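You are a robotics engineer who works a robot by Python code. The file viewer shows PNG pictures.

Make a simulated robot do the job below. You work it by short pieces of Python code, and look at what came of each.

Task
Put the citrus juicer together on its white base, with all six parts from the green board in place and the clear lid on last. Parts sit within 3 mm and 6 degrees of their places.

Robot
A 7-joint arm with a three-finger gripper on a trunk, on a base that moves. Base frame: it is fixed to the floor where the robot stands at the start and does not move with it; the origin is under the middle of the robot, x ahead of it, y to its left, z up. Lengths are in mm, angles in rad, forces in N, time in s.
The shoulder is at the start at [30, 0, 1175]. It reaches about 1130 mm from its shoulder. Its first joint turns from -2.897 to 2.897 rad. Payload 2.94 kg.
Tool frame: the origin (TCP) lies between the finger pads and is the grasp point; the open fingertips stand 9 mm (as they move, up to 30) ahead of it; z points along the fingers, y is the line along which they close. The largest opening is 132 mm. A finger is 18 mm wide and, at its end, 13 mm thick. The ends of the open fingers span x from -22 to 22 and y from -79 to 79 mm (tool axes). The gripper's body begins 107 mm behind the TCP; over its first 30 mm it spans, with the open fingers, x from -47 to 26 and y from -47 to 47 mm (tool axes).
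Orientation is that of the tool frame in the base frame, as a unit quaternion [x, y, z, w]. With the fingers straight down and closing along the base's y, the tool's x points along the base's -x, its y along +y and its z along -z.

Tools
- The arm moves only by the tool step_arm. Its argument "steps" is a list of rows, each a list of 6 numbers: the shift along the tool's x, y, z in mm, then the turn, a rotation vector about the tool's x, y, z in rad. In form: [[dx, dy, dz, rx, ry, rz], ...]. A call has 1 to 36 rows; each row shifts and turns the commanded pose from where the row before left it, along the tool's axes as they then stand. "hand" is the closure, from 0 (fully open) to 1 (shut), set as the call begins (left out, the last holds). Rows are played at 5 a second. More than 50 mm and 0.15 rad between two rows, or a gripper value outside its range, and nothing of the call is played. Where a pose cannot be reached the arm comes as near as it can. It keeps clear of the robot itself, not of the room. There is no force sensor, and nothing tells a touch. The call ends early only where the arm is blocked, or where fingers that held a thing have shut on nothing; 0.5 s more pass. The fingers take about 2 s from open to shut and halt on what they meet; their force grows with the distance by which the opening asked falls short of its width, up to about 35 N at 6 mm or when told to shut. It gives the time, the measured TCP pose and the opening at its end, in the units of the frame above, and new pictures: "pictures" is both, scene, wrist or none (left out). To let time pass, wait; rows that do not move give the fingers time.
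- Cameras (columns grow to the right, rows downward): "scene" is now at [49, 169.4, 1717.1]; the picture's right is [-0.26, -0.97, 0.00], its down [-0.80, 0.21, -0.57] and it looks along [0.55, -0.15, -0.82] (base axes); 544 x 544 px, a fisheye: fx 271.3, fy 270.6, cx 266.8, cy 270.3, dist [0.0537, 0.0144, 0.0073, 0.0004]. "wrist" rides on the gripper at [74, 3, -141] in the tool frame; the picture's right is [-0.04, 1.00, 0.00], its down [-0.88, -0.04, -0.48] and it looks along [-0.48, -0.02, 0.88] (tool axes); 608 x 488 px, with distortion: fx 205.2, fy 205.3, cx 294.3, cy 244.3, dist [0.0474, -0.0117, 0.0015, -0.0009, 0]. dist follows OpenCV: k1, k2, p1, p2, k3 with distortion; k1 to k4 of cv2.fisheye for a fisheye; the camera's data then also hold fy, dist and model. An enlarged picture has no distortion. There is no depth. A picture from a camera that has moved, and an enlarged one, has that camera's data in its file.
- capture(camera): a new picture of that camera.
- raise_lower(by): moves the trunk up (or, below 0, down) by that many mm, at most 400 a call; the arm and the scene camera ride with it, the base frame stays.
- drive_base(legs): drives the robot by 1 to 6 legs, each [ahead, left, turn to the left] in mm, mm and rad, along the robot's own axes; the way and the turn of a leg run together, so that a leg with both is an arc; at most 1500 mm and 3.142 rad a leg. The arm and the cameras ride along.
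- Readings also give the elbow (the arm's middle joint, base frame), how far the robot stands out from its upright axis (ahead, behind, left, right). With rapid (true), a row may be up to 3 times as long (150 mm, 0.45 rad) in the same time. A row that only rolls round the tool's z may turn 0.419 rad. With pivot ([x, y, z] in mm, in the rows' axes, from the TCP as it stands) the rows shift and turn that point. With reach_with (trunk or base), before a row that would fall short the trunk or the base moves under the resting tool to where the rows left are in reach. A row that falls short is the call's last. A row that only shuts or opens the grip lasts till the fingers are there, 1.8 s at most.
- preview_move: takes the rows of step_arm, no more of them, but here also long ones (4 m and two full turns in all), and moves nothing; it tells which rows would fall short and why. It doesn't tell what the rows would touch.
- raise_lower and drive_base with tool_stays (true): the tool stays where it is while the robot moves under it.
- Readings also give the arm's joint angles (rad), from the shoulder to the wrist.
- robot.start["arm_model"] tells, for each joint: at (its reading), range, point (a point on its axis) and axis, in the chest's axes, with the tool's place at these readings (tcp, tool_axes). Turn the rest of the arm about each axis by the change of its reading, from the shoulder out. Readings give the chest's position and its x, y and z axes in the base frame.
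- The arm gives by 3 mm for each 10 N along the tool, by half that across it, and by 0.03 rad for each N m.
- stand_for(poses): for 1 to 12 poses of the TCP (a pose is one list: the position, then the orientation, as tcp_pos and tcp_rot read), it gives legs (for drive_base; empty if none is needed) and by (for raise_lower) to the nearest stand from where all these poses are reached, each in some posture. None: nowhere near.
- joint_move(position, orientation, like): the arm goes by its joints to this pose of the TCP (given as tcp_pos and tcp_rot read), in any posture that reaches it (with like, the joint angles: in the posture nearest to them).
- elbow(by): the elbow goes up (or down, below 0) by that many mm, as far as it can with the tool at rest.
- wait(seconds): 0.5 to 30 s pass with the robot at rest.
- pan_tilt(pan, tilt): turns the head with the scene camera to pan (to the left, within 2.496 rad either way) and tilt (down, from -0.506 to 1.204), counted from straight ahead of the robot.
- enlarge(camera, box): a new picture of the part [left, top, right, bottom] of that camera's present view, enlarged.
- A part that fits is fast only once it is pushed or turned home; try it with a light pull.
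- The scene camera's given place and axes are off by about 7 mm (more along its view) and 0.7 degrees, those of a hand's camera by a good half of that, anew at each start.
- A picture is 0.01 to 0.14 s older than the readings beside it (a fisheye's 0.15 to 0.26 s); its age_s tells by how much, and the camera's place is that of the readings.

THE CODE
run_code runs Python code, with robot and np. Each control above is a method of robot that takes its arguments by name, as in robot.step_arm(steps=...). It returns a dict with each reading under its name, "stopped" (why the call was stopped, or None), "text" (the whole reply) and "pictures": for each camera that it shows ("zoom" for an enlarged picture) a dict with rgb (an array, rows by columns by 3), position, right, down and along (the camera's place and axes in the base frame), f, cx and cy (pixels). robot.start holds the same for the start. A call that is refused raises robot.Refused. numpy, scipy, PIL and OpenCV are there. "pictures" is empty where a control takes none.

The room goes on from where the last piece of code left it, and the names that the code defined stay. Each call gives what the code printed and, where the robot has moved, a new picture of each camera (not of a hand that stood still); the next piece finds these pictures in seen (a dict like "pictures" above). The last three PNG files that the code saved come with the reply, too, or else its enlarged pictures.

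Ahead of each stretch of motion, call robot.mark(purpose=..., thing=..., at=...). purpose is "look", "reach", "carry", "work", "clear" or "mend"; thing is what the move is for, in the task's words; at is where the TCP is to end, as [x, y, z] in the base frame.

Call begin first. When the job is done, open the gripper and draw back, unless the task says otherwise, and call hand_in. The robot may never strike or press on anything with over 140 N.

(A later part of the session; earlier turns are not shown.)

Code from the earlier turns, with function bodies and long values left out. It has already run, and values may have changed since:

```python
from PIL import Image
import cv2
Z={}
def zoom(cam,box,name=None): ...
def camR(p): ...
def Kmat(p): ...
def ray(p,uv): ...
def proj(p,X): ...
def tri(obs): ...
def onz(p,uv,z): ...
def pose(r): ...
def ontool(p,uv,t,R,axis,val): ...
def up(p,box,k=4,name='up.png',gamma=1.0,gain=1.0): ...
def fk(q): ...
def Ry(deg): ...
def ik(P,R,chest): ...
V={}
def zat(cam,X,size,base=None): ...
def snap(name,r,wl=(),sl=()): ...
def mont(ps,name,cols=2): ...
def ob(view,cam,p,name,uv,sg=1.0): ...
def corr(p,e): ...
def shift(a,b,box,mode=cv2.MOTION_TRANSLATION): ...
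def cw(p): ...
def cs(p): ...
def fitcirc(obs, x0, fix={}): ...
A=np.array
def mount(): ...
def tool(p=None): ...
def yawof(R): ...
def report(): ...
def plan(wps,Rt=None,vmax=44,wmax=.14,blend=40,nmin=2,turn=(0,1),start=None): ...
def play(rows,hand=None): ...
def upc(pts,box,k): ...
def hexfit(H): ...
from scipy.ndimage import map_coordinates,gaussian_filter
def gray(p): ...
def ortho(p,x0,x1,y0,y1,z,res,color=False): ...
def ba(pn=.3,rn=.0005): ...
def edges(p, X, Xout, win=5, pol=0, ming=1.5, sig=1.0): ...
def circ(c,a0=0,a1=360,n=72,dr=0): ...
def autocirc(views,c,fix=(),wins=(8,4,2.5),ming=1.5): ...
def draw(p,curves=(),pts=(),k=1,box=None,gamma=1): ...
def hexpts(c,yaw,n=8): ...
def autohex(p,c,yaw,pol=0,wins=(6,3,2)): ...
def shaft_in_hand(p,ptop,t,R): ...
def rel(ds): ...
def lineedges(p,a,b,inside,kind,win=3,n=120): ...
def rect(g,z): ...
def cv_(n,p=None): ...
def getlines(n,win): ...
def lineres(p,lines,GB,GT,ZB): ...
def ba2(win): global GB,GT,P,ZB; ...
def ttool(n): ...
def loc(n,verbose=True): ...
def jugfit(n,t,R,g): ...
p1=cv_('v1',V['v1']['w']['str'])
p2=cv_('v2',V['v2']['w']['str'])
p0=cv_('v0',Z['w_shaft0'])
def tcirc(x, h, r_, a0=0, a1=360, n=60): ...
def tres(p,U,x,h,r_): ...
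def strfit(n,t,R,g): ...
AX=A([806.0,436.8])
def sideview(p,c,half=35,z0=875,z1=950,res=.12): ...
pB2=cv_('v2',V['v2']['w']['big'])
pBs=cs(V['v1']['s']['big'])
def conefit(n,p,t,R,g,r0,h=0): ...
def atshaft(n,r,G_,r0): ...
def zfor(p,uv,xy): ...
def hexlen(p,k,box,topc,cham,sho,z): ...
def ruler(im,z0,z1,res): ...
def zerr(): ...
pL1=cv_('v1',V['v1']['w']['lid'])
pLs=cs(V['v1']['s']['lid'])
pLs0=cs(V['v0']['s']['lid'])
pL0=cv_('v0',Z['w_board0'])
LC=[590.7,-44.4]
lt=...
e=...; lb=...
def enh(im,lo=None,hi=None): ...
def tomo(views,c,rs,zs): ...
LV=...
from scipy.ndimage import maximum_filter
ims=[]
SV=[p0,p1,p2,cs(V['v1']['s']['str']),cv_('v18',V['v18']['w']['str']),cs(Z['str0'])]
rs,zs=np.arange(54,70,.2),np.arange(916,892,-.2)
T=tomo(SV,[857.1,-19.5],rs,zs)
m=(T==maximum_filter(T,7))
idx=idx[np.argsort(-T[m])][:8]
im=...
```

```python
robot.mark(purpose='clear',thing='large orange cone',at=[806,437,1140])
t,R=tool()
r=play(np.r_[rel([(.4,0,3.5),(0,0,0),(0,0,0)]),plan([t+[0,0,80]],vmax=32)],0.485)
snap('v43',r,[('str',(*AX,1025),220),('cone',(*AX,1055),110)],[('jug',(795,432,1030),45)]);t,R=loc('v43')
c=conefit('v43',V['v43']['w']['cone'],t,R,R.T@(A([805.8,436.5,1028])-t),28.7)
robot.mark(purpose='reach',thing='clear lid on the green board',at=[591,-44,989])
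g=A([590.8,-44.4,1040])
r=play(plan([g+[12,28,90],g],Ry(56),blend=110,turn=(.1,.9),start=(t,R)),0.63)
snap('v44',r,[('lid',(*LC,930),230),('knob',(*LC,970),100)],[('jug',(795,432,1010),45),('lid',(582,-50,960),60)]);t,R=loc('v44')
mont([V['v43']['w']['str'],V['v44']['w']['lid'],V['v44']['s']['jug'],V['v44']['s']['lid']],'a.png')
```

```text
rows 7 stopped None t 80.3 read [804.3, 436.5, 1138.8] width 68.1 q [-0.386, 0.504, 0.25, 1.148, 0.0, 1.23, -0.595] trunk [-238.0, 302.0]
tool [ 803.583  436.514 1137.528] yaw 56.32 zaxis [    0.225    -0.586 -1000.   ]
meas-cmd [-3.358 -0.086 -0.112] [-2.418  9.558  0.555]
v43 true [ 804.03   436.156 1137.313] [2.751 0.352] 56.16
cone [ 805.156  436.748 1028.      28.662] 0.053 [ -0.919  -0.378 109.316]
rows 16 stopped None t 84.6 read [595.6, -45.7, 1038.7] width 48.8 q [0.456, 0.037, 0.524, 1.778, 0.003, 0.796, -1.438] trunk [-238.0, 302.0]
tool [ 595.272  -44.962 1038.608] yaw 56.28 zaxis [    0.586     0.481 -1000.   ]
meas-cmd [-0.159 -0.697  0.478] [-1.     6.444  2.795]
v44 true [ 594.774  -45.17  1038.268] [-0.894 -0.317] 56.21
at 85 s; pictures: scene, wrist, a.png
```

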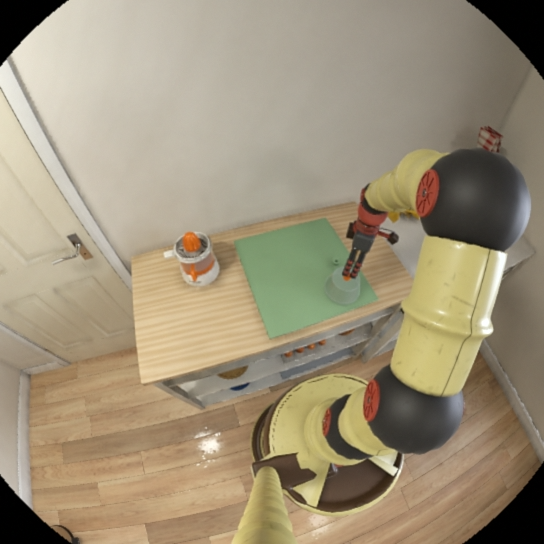

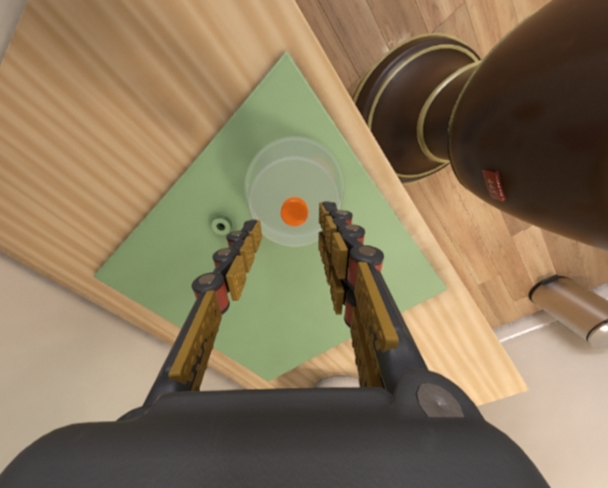

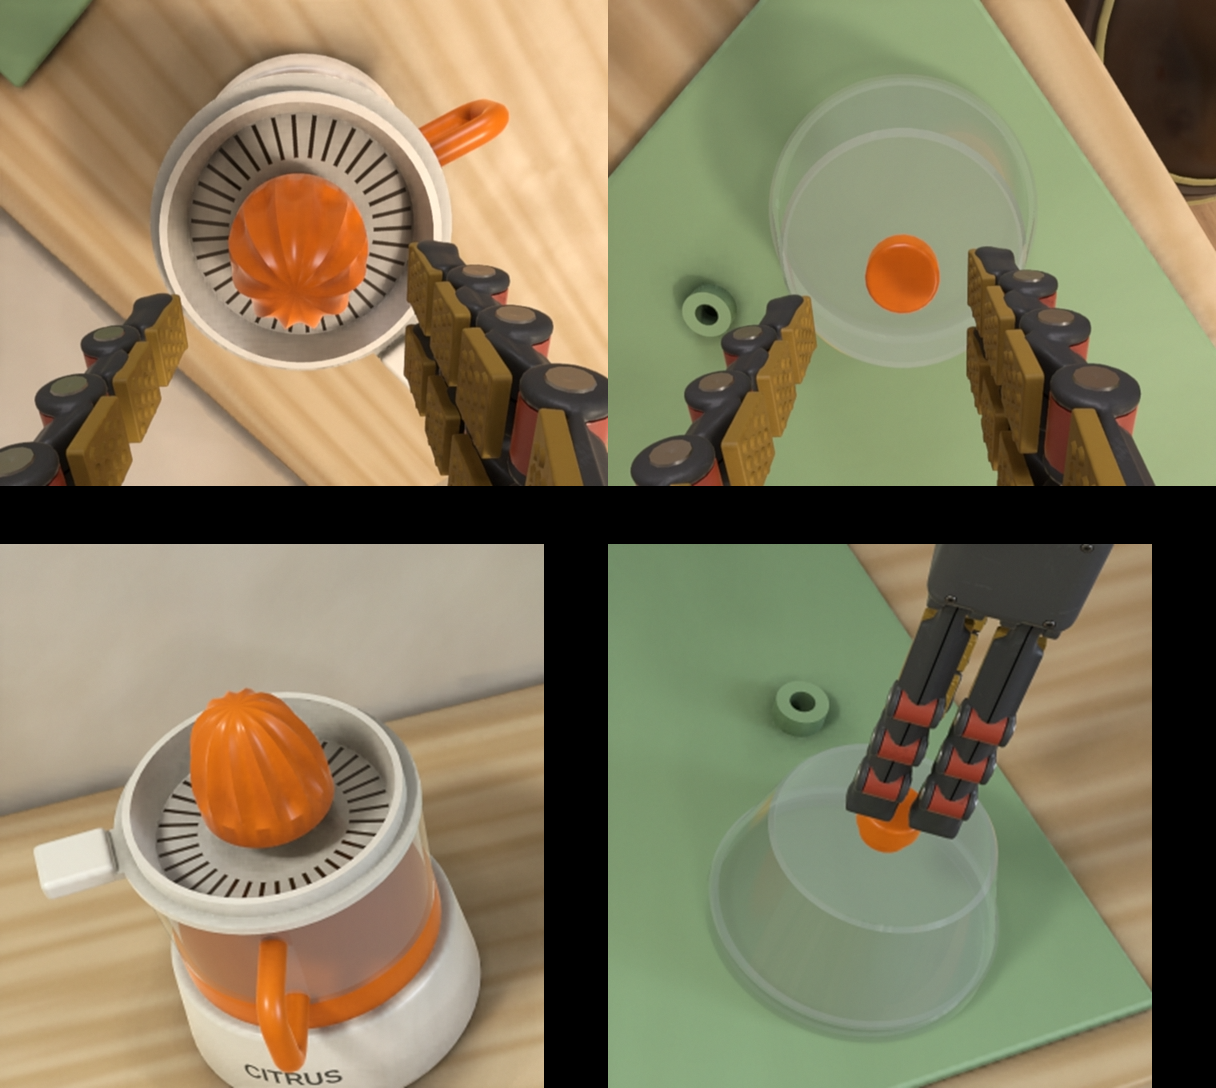

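```python
def lidfit(n,t,R,g):
    w=V[n]['w'];pk=cv_(n,w['knob']);pl=cv_(n,w['lid']);y=yawof(R)-180
    kn,e1,o1=autocirc([(pk,y+110,y+250,0)],[*(t+R@g[0]),14],fix=[2],wins=(10,4,2.5))
    tp,e2,o2=autocirc([(pl,y-65,y+75,-1),(pl,y+165,y+195,-1)],[*(t+R@g[1]),49.8],fix=[2],wins=(4,3,2),ming=.4)
    for nm,c_,e in (('knob',kn,e1),('top',tp,e2)): print(nm,c_,'%.2f'%e,R.T@(c_[:3]-t))
    return (kn,tp),[draw(pl,[circ(tp),circ([*(t+R@(g[1]+[0,0,69])),66.3])],[x[1] for x in o2]),draw(pk,[circ(kn)])]
L44,im=lidfit('v44',t,R,[R.T@(A([*LC,z])-t) for z in (975,954.4)])
r=play(plan([[590.8,-44.4,989.5]],Ry(56.2),vmax=20,start=(t,R)))
snap('v45',r,[('lid',(*LC,940),260),('knob',(*LC,970),100)],[]);t,R=loc('v45')
L45,im=lidfit('v45',t,R,[R.T@(A([*LC,z])-t) for z in (975,954.4)])
mont(im,'a.png')
```

```text
knob [591.116 -44.157 975.     13.834] 0.03 [ 1.145  3.568 63.27 ]
top [590.843 -44.665 954.4    49.715] 0.09 [ 1.703  3.501 83.871]
rows 4 stopped None t 85.9 read [590.5, -44.9, 990.2] width 48.8 q [0.459, 0.08, 0.576, 1.787, 0.003, 0.693, -1.443] trunk [-238.0, 302.0]
tool [592.08  -45.214 991.203] yaw 56.18 zaxis [   -0.093    -0.761 -1000.   ]
meas-cmd [ 0.236 -1.812  1.869] [-2.552  8.019  1.184]
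v45 true [590.84  -45.519 991.051] [-1.689 -0.614] 56.20
knob [591.382 -44.043 975.     13.847] 0.04 [-1.551  0.354 16.049]
top [591.062 -44.658 954.4    49.827] 0.08 [-0.892  0.256 36.65 ]
at 86 s; pictures: scene, wrist, a.png
```

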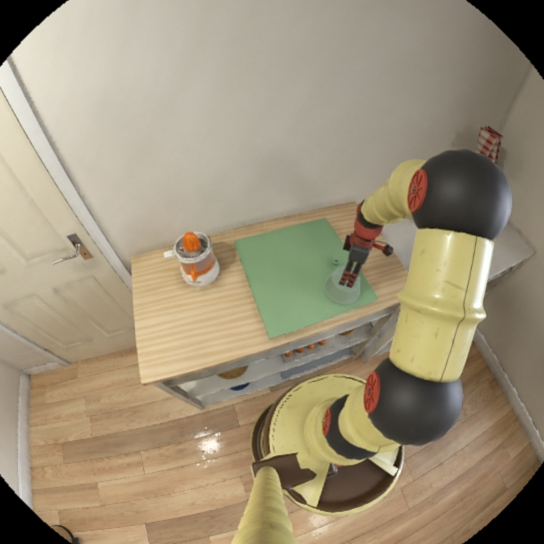

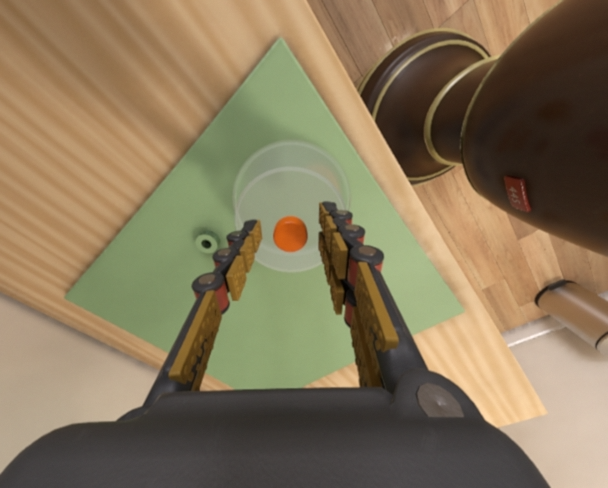

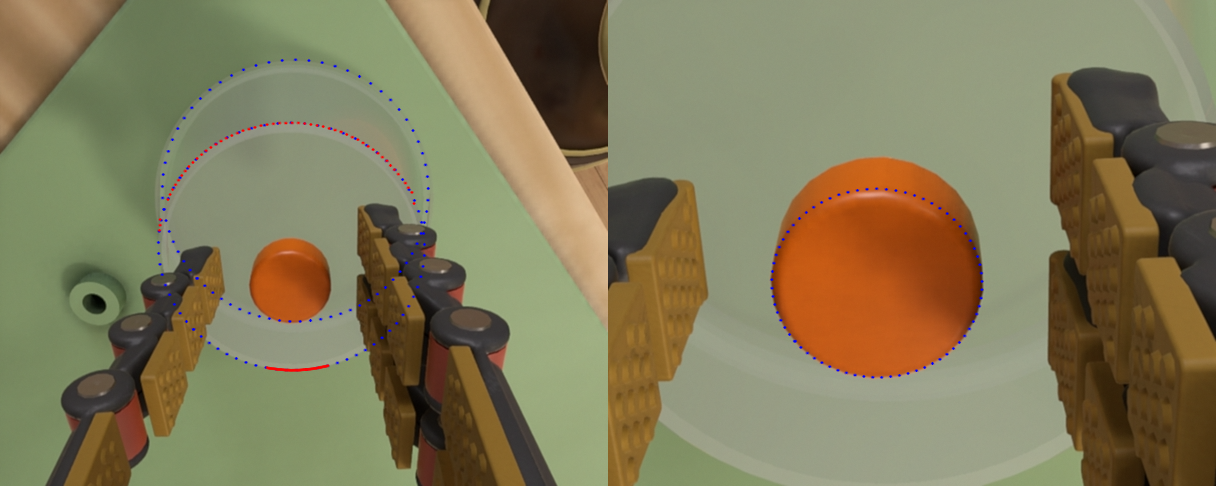

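```python
r=play([[-1.0,.3,1.3,0,0,0],[0]*6,[0]*6],0.87)
snap('v46',r,[('lid',(*LC,940),260),('knob',(*LC,970),100)],[]);t,R=loc('v46')
L46,im=lidfit('v46',t,R,[R.T@(A([*LC,z])-t) for z in (975,954.4)])
GL=[R.T@(c[:3]-t) for c in L46];tL=t.copy()
mont(im,'a.png')
```

```text
rows 3 stopped None t 86.8 read [590.8, -43.9, 990.3] width 26.7 q [0.459, 0.08, 0.578, 1.789, 0.003, 0.691, -1.442] trunk [-238.0, 302.0]
tool [590.579 -43.058 988.738] yaw 56.20 zaxis [   -0.647     0.226 -1000.   ]
meas-cmd [-1.584 -0.656  0.7  ] [-1.566  8.573  1.562]
v46 true [590.354 -44.316 989.035] [-2.79   0.115] 56.19
knob [590.713 -43.736 975.     13.847] 0.04 [-0.702 -0.009 14.034]
top [590.373 -44.311 954.4    49.784] 0.07 [-0.065 -0.096 34.635]
at 87 s; pictures: scene, wrist, a.png
```

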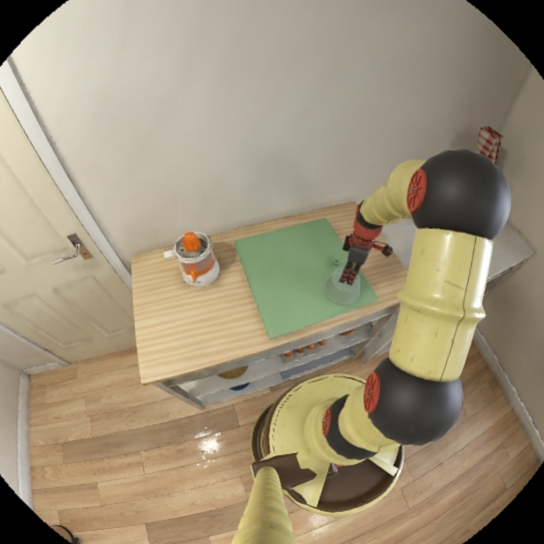

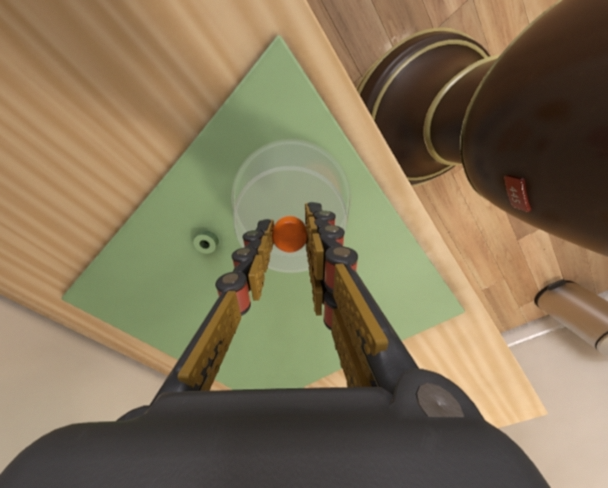

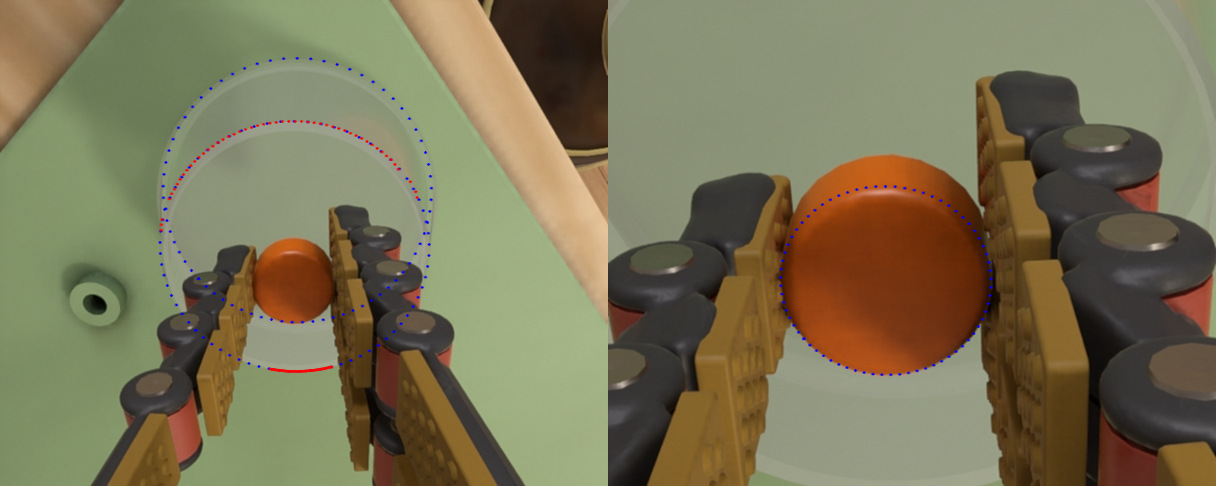

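```python
robot.mark(purpose='carry',thing='clear lid onto the strainer',at=[806,438,1122])
rows=plan([t+[0,0,110],[720,245,1222],[805.6,437.7,1222],[805.6,437.7,1150]],Ry(56.2),blend=45,start=(t,R))
print(robot.preview_move(steps=rows.tolist())['text'])
pp=t+np.cumsum(rows[:,:3],0)@R.T;print(pp[-9:])
r=play(rows)
t,R=tool()
snap('v47',r,[('lid',t+[0,0,-50],260),('knob',t+[0,0,-19],100),('str',(*AX,1030),150)],[('jug',(795,432,1060),55)]);t,R=loc('v47')
mont([V['v47']['w']['lid'],V['v47']['w']['str'],V['v47']['s']['jug']],'a.png',3)
L47,im=lidfit('v47',t,R,GL)
mont(im,'b.png')
```

```text
every row is in reach
[[ 711.364  225.45  1212.173]
 [ 727.967  262.643 1219.432]
 [ 744.77   300.402 1221.769]
 [ 761.585  338.247 1221.816]
 [ 778.401  376.093 1221.783]
 [ 795.142  413.783 1219.624]
 [ 805.561  437.391 1191.129]
 [ 805.615  437.688 1162.149]
 [ 805.581  437.69  1149.725]]
rows 19 stopped None t 91.7 read [803.5, 437.5, 1154.3] width 26.7 q [-0.389, 0.497, 0.25, 1.122, 0.0, 1.265, -0.592] trunk [-238.0, 302.0]
tool [ 803.153  438.908 1151.342] yaw 56.24 zaxis [  -1.289   -0.905 -999.999]
meas-cmd [-3.177 -0.138 -0.769] [-2.582 12.005  2.039]
v47 true [ 803.351  438.332 1152.696] [-0.483 -0.287] 56.16
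knob [ 803.733  438.968 1138.662   13.787] 0.04 [-0.747  0.033 14.034]
top [ 803.486  438.378 1118.061   49.855] 0.20 [-0.131 -0.095 34.635]
at 92 s; pictures: scene, wrist, a.png, b.png
```

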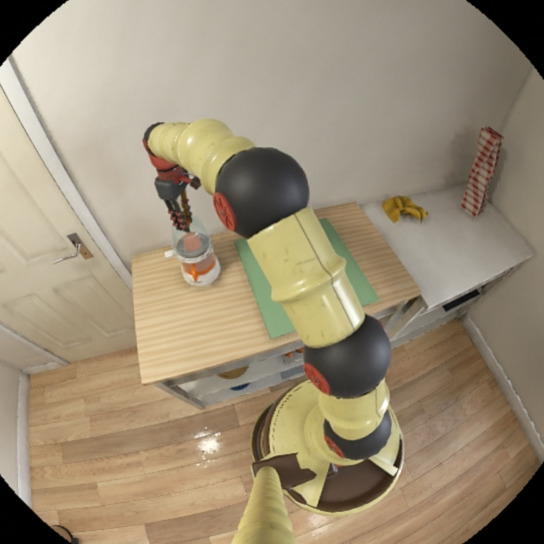

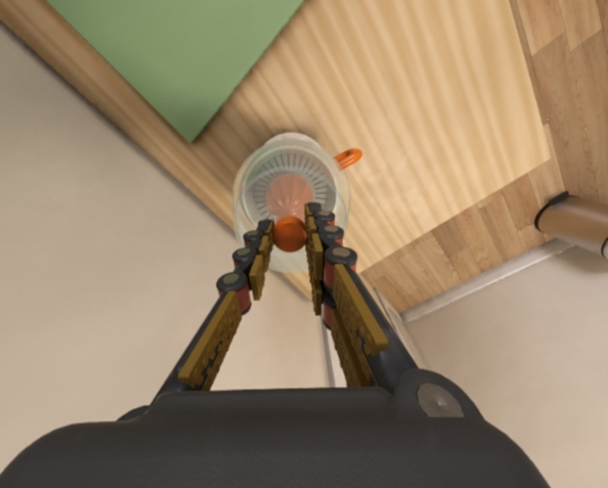

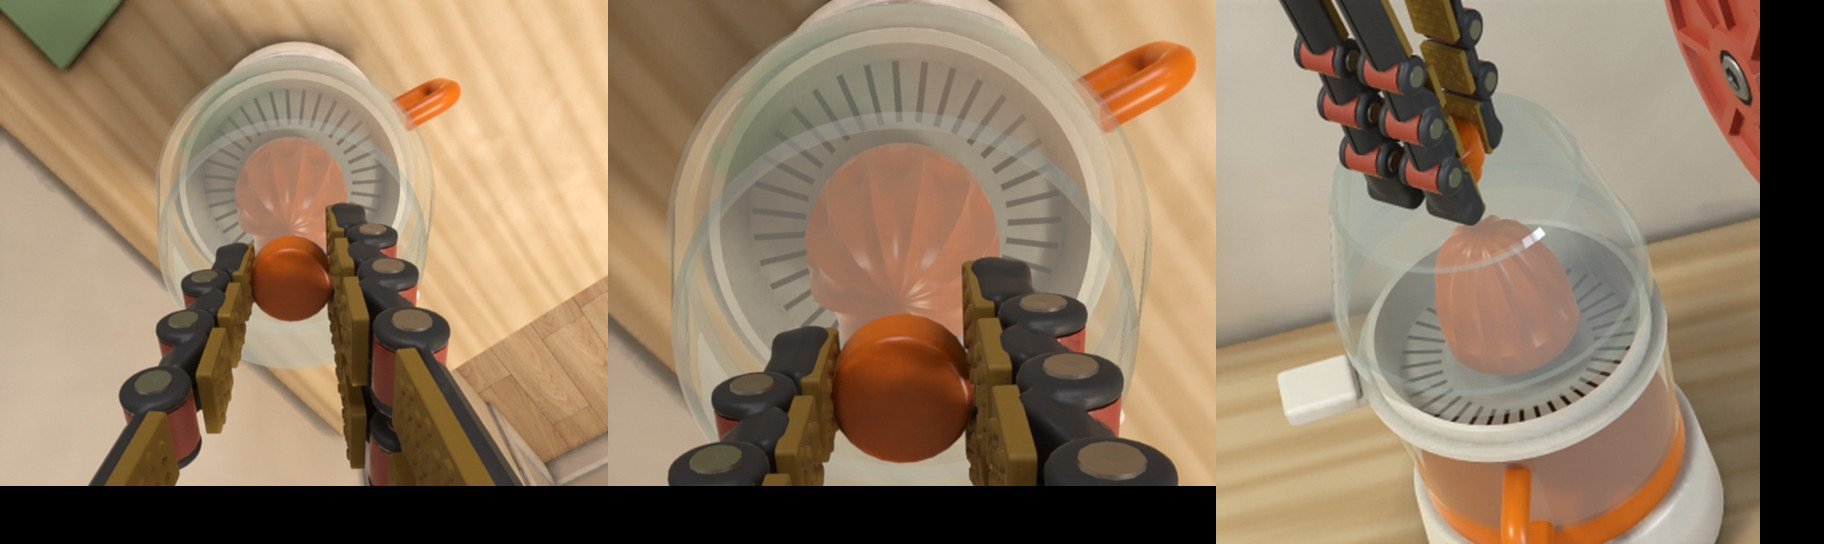

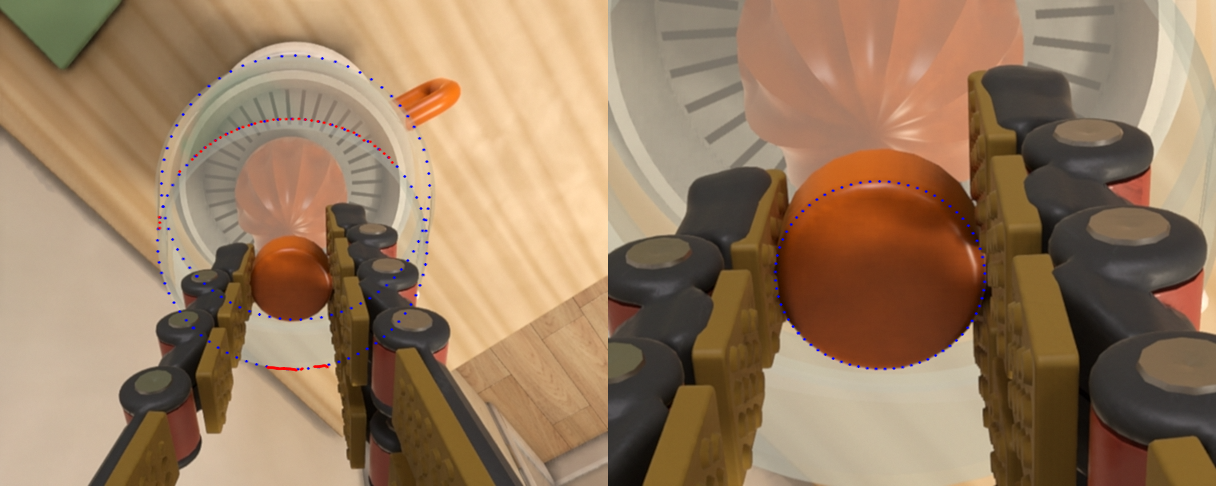

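```python
def rimfit(n):
    p_=cv_(n,V[n]['w']['str']);y=yawof(R)-180
    ri,e1,o=autocirc([(p_,y-80,y+85,1)],[805.6,437.7,1029.2,57],fix=[2],wins=(5,3,2),ming=.5);print('rim inner',ri,'%.2f'%e1);return ri
ri=rimfit('v47')
for n in ('v36','v43'): rimfit(n)
d=(ri[:2]-L47[1][:2])*.8
r=play(rel([(d[0],d[1],-5),(0,0,-8),(0,0,-4)]))
t,R=tool()
snap('v48',r,[('lid',t+[0,0,-50],260),('knob',t+[0,0,-19],100),('str',(*AX,1030),150)],[('jug',(795,432,1060),55)]);t,R=loc('v48')
L48,im=lidfit('v48',t,R,GL);ri=rimfit('v48');print('bottom',t+R@A([-.1,-.1,103.5]))
mont([im[0],V['v48']['w']['str'],V['v48']['s']['jug']],'a.png',3)
```

```text
rim inner [ 805.61   438.447 1029.2     57.164] 0.03
rim inner [ 805.885  438.185 1029.2     57.048] 0.03
rim inner [ 805.615  438.339 1029.2     57.091] 0.03
rows 3 stopped None t 92.7 read [804.9, 438.1, 1135.5] width 26.7 q [-0.387, 0.504, 0.265, 1.133, 0.0, 1.232, -0.593] trunk [-238.0, 302.0]
tool [ 803.345  438.383 1134.24 ] yaw 56.29 zaxis [  -1.69    -0.644 -999.998]
meas-cmd [-4.888 -0.759 -0.893] [-2.324 12.405  2.898]
v48 true [ 804.684  437.831 1135.592] [ 0.43  -0.279] 56.19
knob [ 805.002  438.413 1121.558   13.864] 0.05 [-0.661  0.067 14.034]
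top [ 804.72   437.914 1100.957   49.816] 0.18 [-0.089  0.034 34.635]
rim inner [ 805.293  438.273 1029.2     57.158] 0.04
bottom [ 804.867  437.829 1032.092]
at 93 s; pictures: scene, wrist, a.png
```

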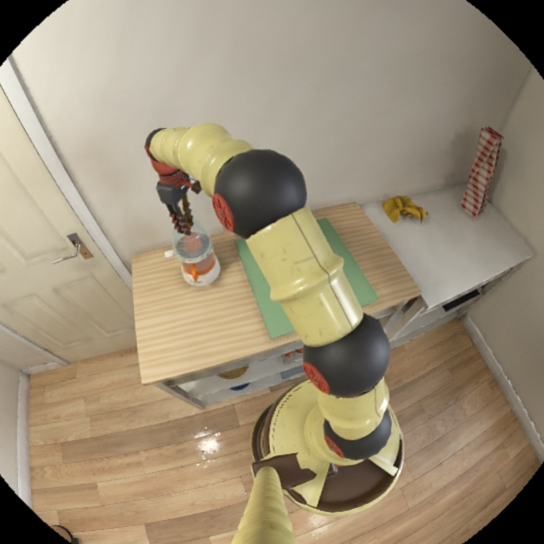

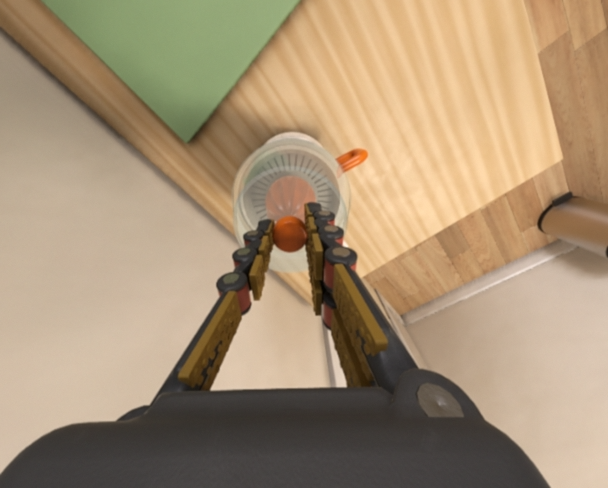

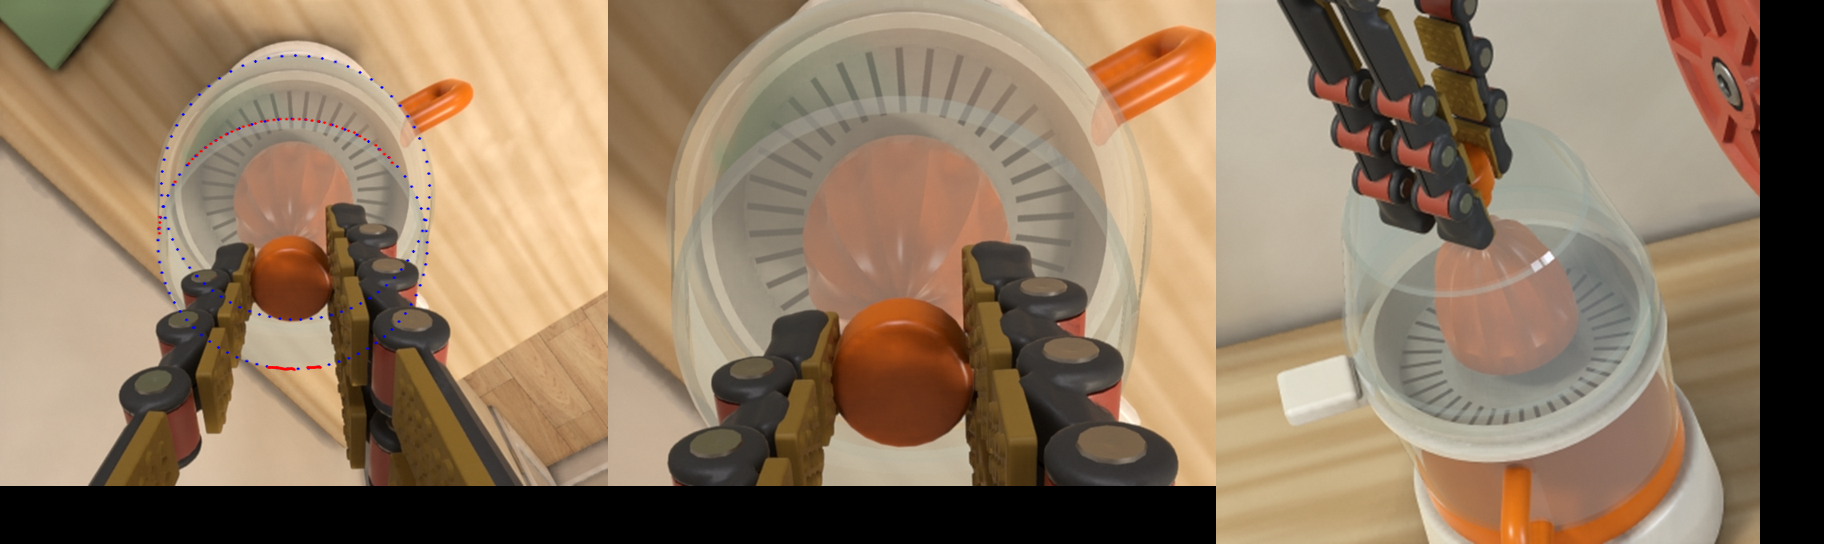

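```python
robot.mark(purpose='work',thing='clear lid pressed home',at=[805,438,1121])
r=play(rel([(.4,-.2,-3),(0,0,-5),(0,0,-5),(0,0,-4.5)]))
t,R=tool()
snap('v49',r,[('lid',t+[0,0,-50],260),('knob',t+[0,0,-19],100),('str',(*AX,1030),150)],[('jug',(795,432,1030),45)]);t,R=loc('v49')
L49,im=lidfit('v49',t,R,GL);ri=rimfit('v49');print('bottom',t+R@A([-.1,-.1,103.5]),'rise',t[2]-tL[2])
mont([im[0],V['v49']['w']['str'],V['v49']['s']['jug']],'a.png',3)
up(V['v49']['s']['jug'],(100,250,460,470),3,'b.png',1.5,1.2)
```

```text
rows 4 stopped None t 93.8 read [806.5, 437.5, 1122.8] width 26.7 q [-0.387, 0.511, 0.276, 1.136, 0.0, 1.211, -0.593] trunk [-238.0, 302.0]
tool [ 804.847  438.761 1122.579] yaw 56.30 zaxis [   -0.19      0.571 -1000.   ]
meas-cmd [-4.002 -0.22   4.94 ] [-1.113 10.903  3.058]
v49 true [ 805.07   437.893 1123.115] [0.472 0.422] 56.18
knob [ 805.435  438.501 1109.082   13.845] 0.05 [-0.7    0.038 14.034]
top [ 805.139  438.018 1088.48    49.84 ] 0.19 [-0.121  0.018 34.635]
rim inner [ 805.479  438.346 1029.2     57.141] 0.04
bottom [ 805.258  437.964 1019.615] rise 134.08019272355693
at 94 s; pictures: scene, wrist, a.png, b.png
```

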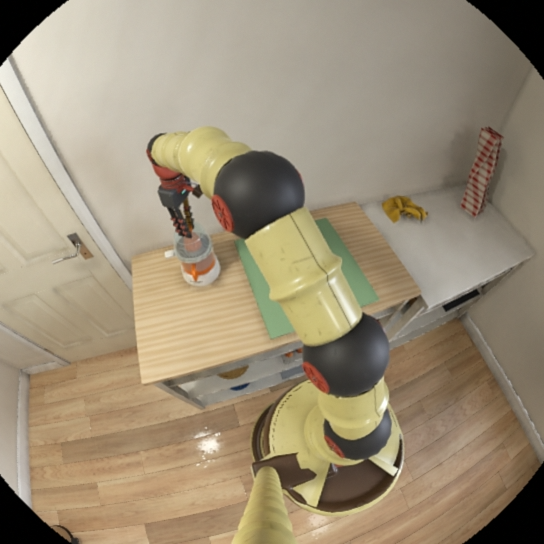

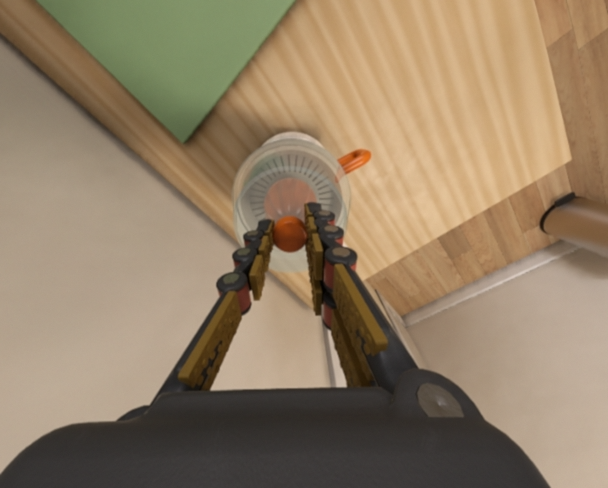

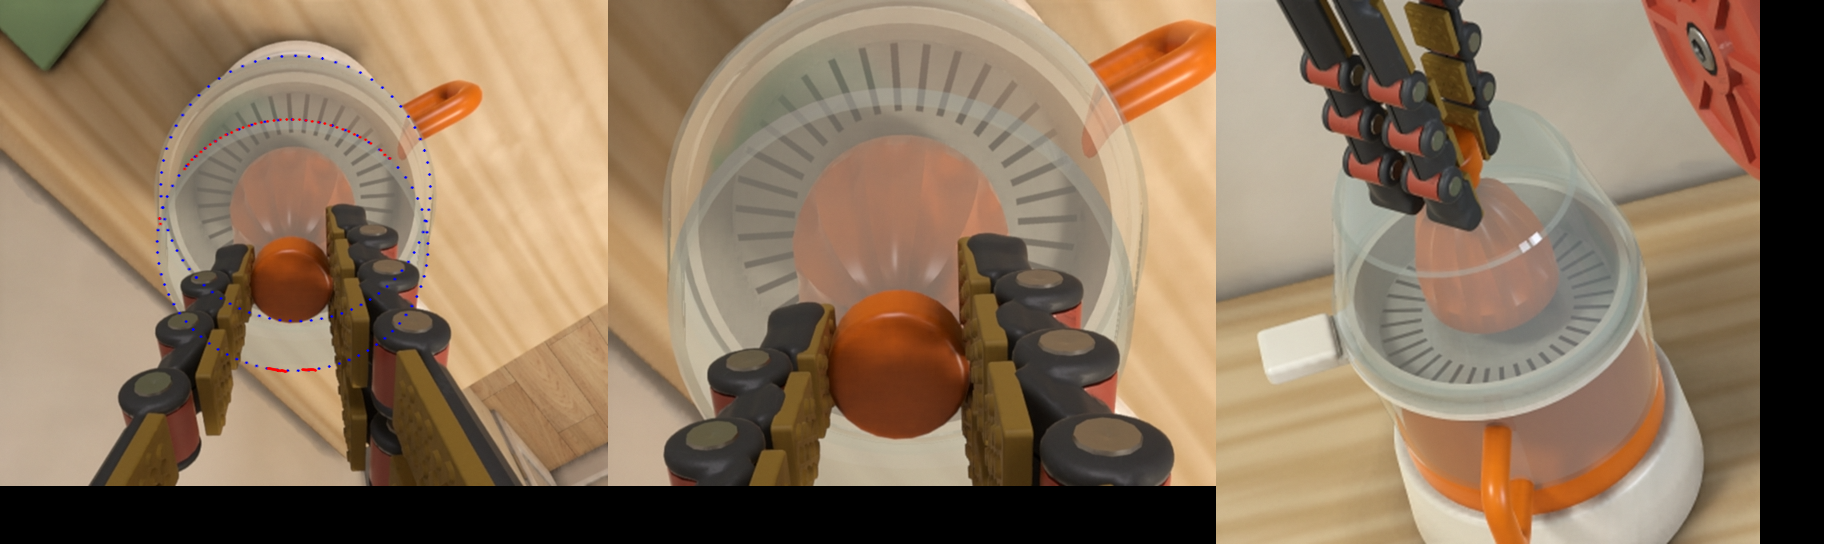

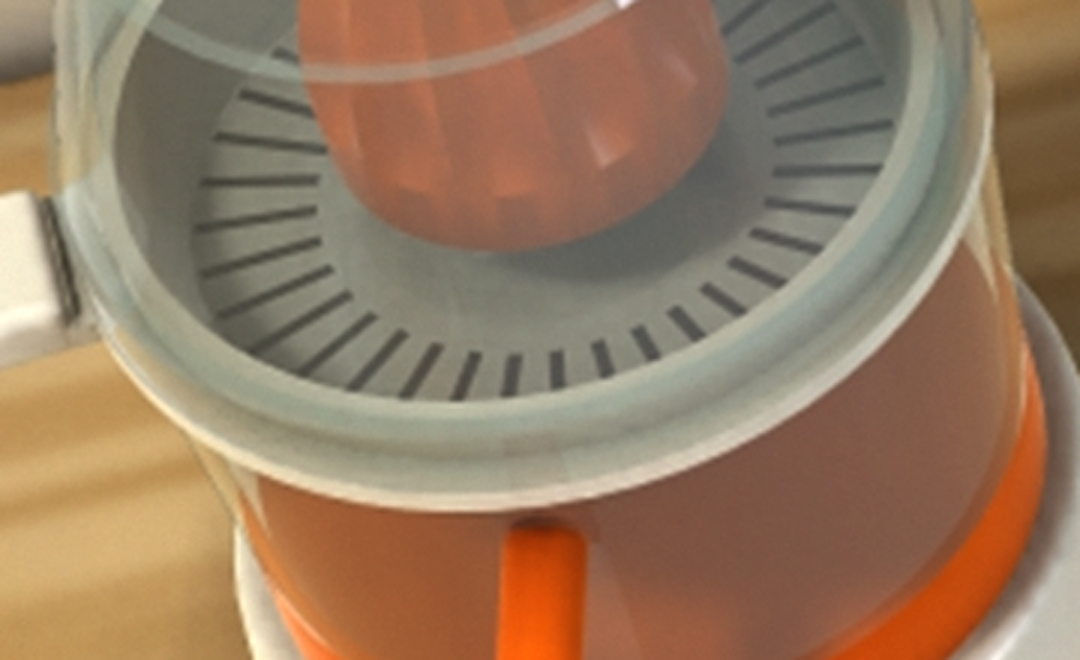

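```python
robot.mark(purpose='clear',thing='clear lid',at=[745,365,1225])
t,R=tool()
r=play(np.r_[rel([(0,0,3.5),(0,0,0),(0,0,0)]),plan([t+[0,0,80],[745,365,1225]],vmax=38,blend=40)],0.0)
snap('v50',r,[('all',(*AX,1030),170),('knob',(*AX,1100),100)],[('jug',(795,432,1010),45),('board',(700,60,890),150)]);t,R=loc('v50')
ps=cs(V['v50']['s']['jug']);pw=cv_('v50',V['v50']['w']['all'])
C0=[805.7,436.9]
model=[circ([*C0,1109.2,13.9],n=24),circ([*C0,1088.4,49.8]),circ([*C0,1028,28.8],n=36),circ([*C0,1015.2,66.9]),circ([*C0,933,60.9]),circ([*C0,931.3,66.8])]
mont([draw(ps,k=1.5),draw(pw,k=1.5)],'a.png');mont([draw(ps,model,k=1.5),draw(pw,model,k=1.5)],'b.png')
pk=cv_('v50',V['v50']['w']['knob'])
print('knob',autocirc([(pk,-20,120,0),(ps,-60,80,0)],[*C0,1109.2,13.9],wins=(10,4,2.5))[:2])
print('cone',autocirc([(pw,170,290,0),(ps,130,250,0)],[*C0,1028,28.8],wins=(6,4,2.5),ming=.6)[:2])
print('flange',autocirc([(pw,170,290,-1),(ps,130,250,-1)],[*C0,1015.2,66.9],fix=[3],wins=(6,4,2.5),ming=.6)[:2])
print('jug foot',autocirc([(pw,190,280,0),(ps,130,160,0),(ps,200,260,0)],[*C0,933,60.9],fix=[3],wins=(5,4,2.5),ming=.6)[:2])
Image.fromarray(V['v50']['s']['board']['rgb']).save('c.png')
```

```text
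rows 10 stopped None t 96.3 read [744.0, 364.3, 1223.1] width 131.7 q [-0.314, 0.258, 0.271, 1.311, 0.002, 1.292, -0.668] trunk [-238.0, 302.0]
tool [ 742.643  363.905 1222.833] yaw 56.35 zaxis [   2.31     1.296 -999.996]
meas-cmd [-4.983 -1.382  0.015] [-0.398  8.401  4.02 ]
v50 true [ 743.134  363.481 1223.412] [3.965 3.508] 56.25
knob (array([ 803.522,  439.222, 1111.515,   13.389]), 0.3810594628053194)
cone (array([ 805.132,  436.646, 1028.3  ,   29.388]), 0.1761971952538508)
flange (array([ 803.898,  438.398, 1016.821,   66.9  ]), 0.2562887584875584)
jug foot (array([804.417, 437.945, 934.958,  60.9  ]), 0.13983107325882646)
at 96 s; pictures: scene, wrist, a.png, b.png, c.png
```

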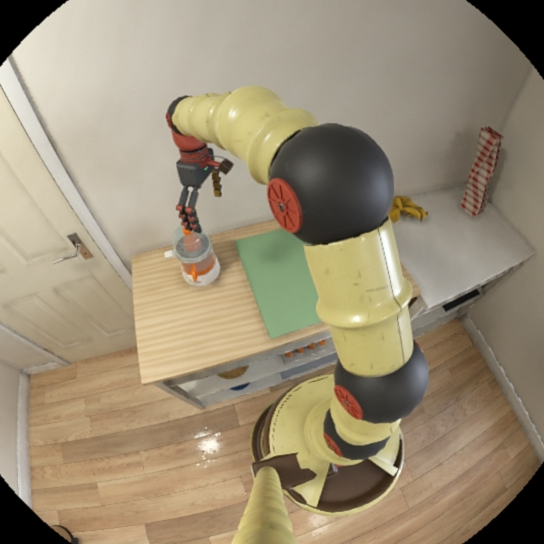

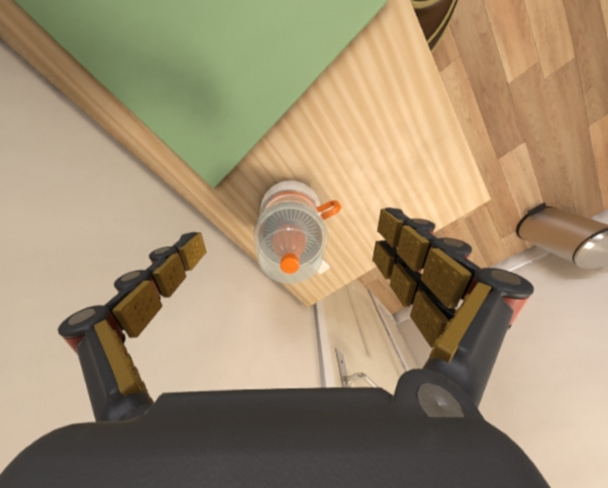

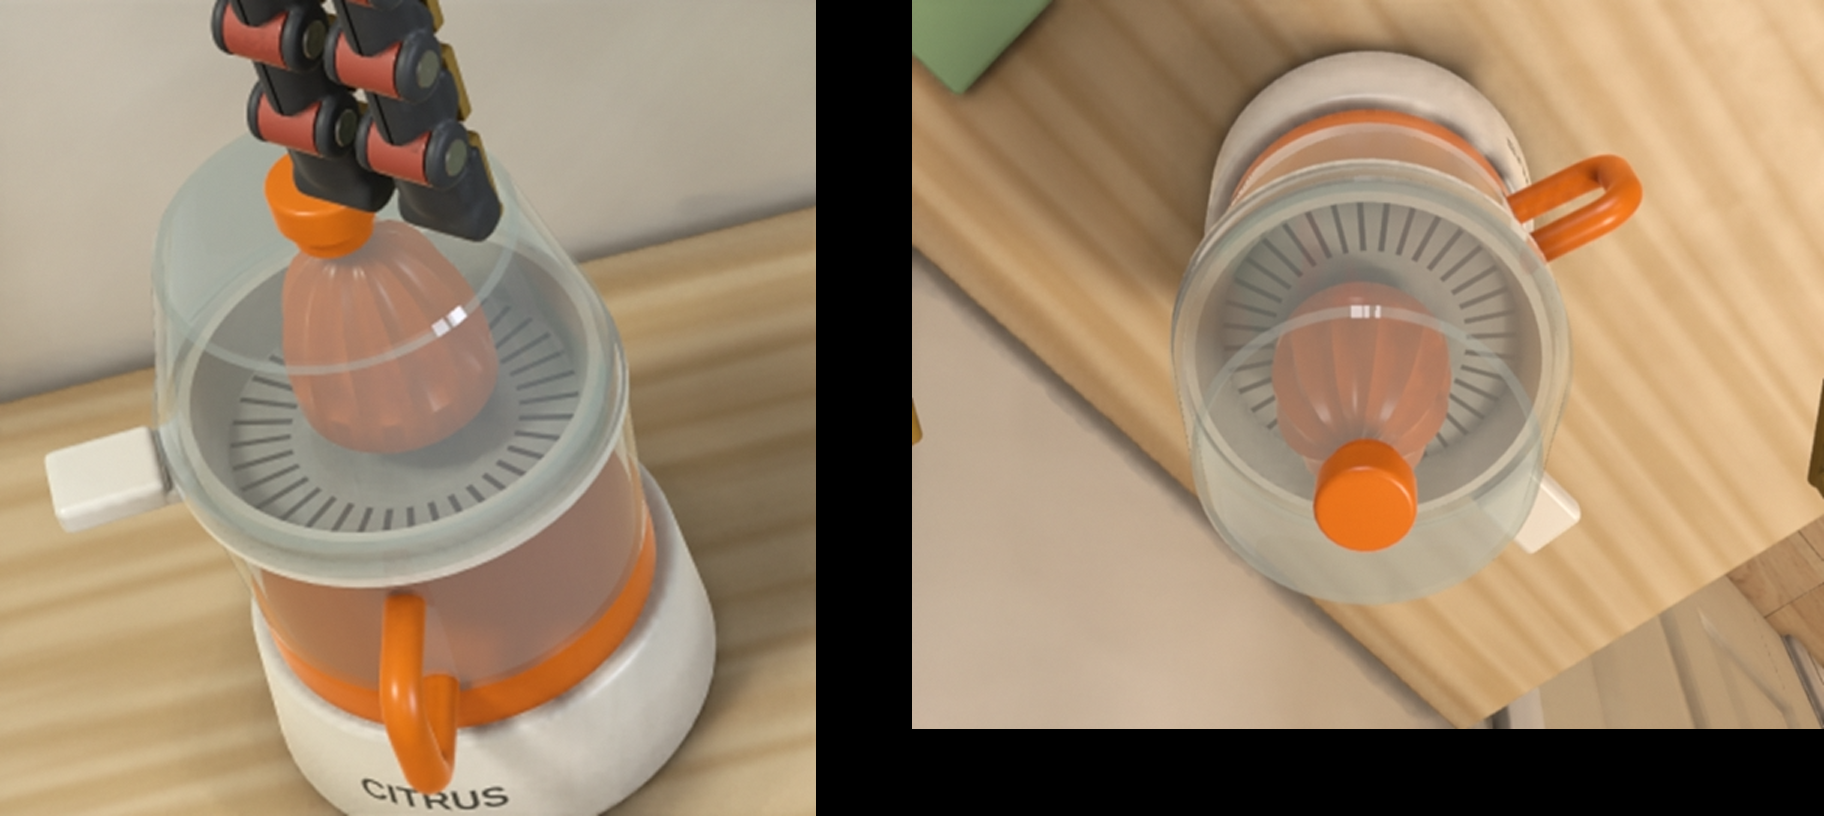

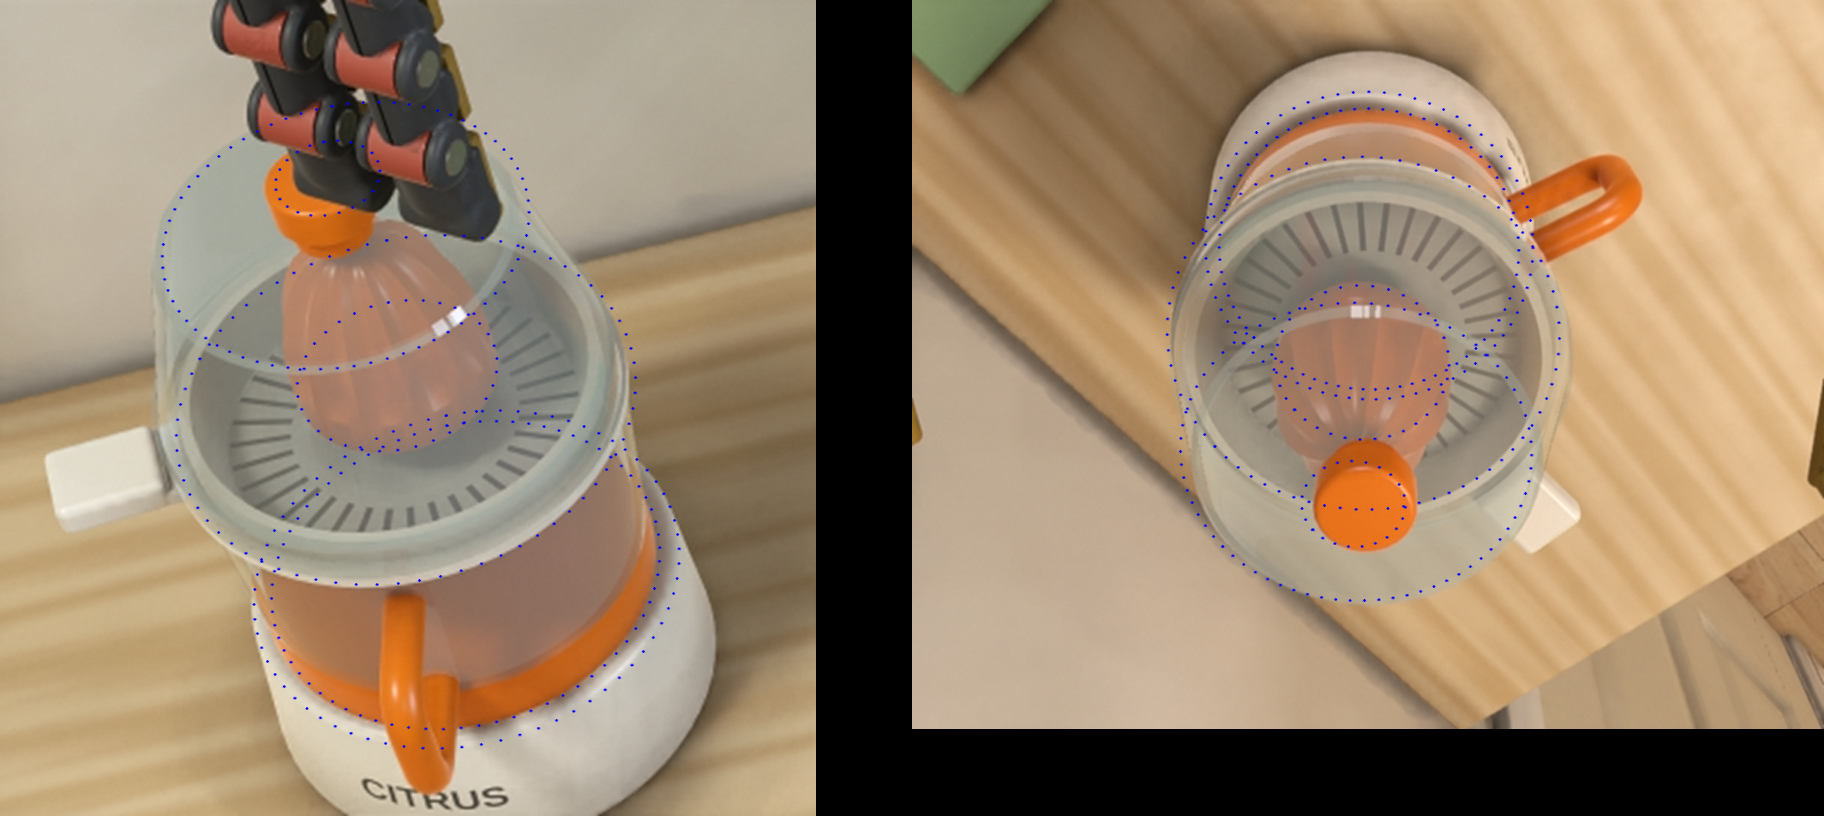

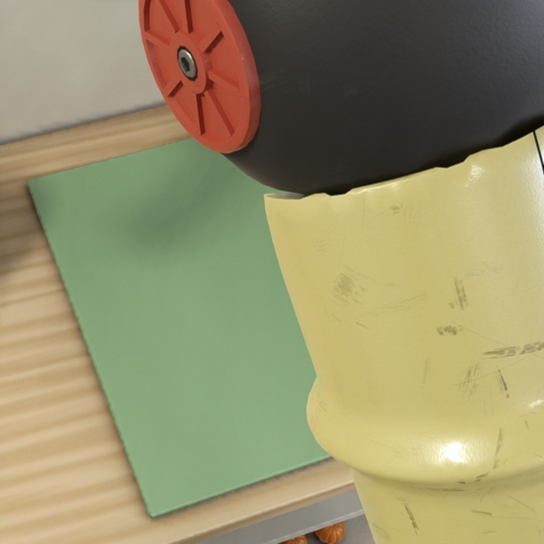

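```python
zs_=zat('scene',(795,432,985),55);ps2=cs(zs_)
pwb=cv_('v50',zat('wrist',(*C0,960),120));pwl=cv_('v50',zat('wrist',(*C0,1060),130))
def lateral(p_,z,r_,pol,a0,a1,wins=(6,4,2.5),ming=.4):
    az=np.degrees(np.arctan2(p_['position'][1]-C0[1],p_['position'][0]-C0[0]))
    c,e,o=autocirc([(p_,az+a0,az+a1,pol),(p_,az-a1,az-a0,pol)],[805.3,437.8,z,r_],fix=[2],wins=wins,ming=ming)
    n=A([-np.sin(np.radians(az)),np.cos(np.radians(az))]);return n,n@(c[:2]-C0),c,e,o
items=[('base foot',(881,71,-1,25,65),(881,71,-1,20,60)),('jug foot',(933.5,60.9,0,25,60),(933.5,60.9,0,10,45)),('rim inner',(1029.2,57,1,40,100),(1029.2,57,1,30,100)),('cone',(1028,28.8,0,15,60),(1028,28.8,0,10,50)),('lid top',(1088.4,49.8,-1,5,28),(1088.4,49.8,0,135,175))]
res={};D1=[];D2=[]
for nm,a,b in items:
    n1,l1,c1,e1,o1=lateral(ps2,*a);n2,l2,c2,e2,o2=lateral(pw,*b);D1+=[x[1] for x in o1];D2+=[x[1] for x in o2]
    res[nm]=np.linalg.solve([n1,n2],[l1,l2]);print(nm,'scene %.2f (%.2f r %.1f) wrist %.2f (%.2f r %.1f)'%(l1,e1,c1[3],l2,e2,c2[3]),'xy',res[nm],'rel. base',res[nm]-res['base foot'])
print('knob wrist',lateral(pk,1109.2,13.9,0,100,170,(10,4,2.5))[1:4],'knob neck scene',lateral(ps2,1091,10.5,0,5,55,(8,4,2.5))[1:4])
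mont([draw(ps2,pts=D1,k=1.5),draw(pw,pts=D2,k=1.5)],'a.png')
mont([ruler(sideview(p_,C0,80,780,1180,.3),780,1180,.3) for p_ in (ps2,pw)],'b.png')
```

```text
base foot scene -0.38 (0.09 r 71.4) wrist 0.10 (0.06 r 72.0) xy [0.53 0.47] rel. base [0. 0.]
jug foot scene -1.35 (0.15 r 60.7) wrist -1.33 (0.07 r 60.4) xy [-0.688  1.254] rel. base [-1.218  0.784]
rim inner scene -2.18 (0.11 r 57.3) wrist -2.13 (0.08 r 57.3) xy [-1.064  2.041] rel. base [-1.594  1.572]
cone scene -0.05 (0.05 r 28.9) wrist -0.10 (0.10 r 28.6) xy [-0.109  0.032] rel. base [-0.639 -0.437]
lid top scene -3.12 (0.05 r 50.3) wrist -1.83 (0.47 r 53.5) xy [0.309 3.202] rel. base [-0.222  2.732]
knob wrist (np.float64(-3.18834790366669), array([ 804.285,  440.164, 1109.2  ,   13.753]), 0.03161377014334689) knob neck scene (np.float64(-3.151514276878017), array([ 804.759,  439.942, 1091.   ,   10.812]), 0.024735621839917687)
at 96 s; pictures: a.png, b.png
```

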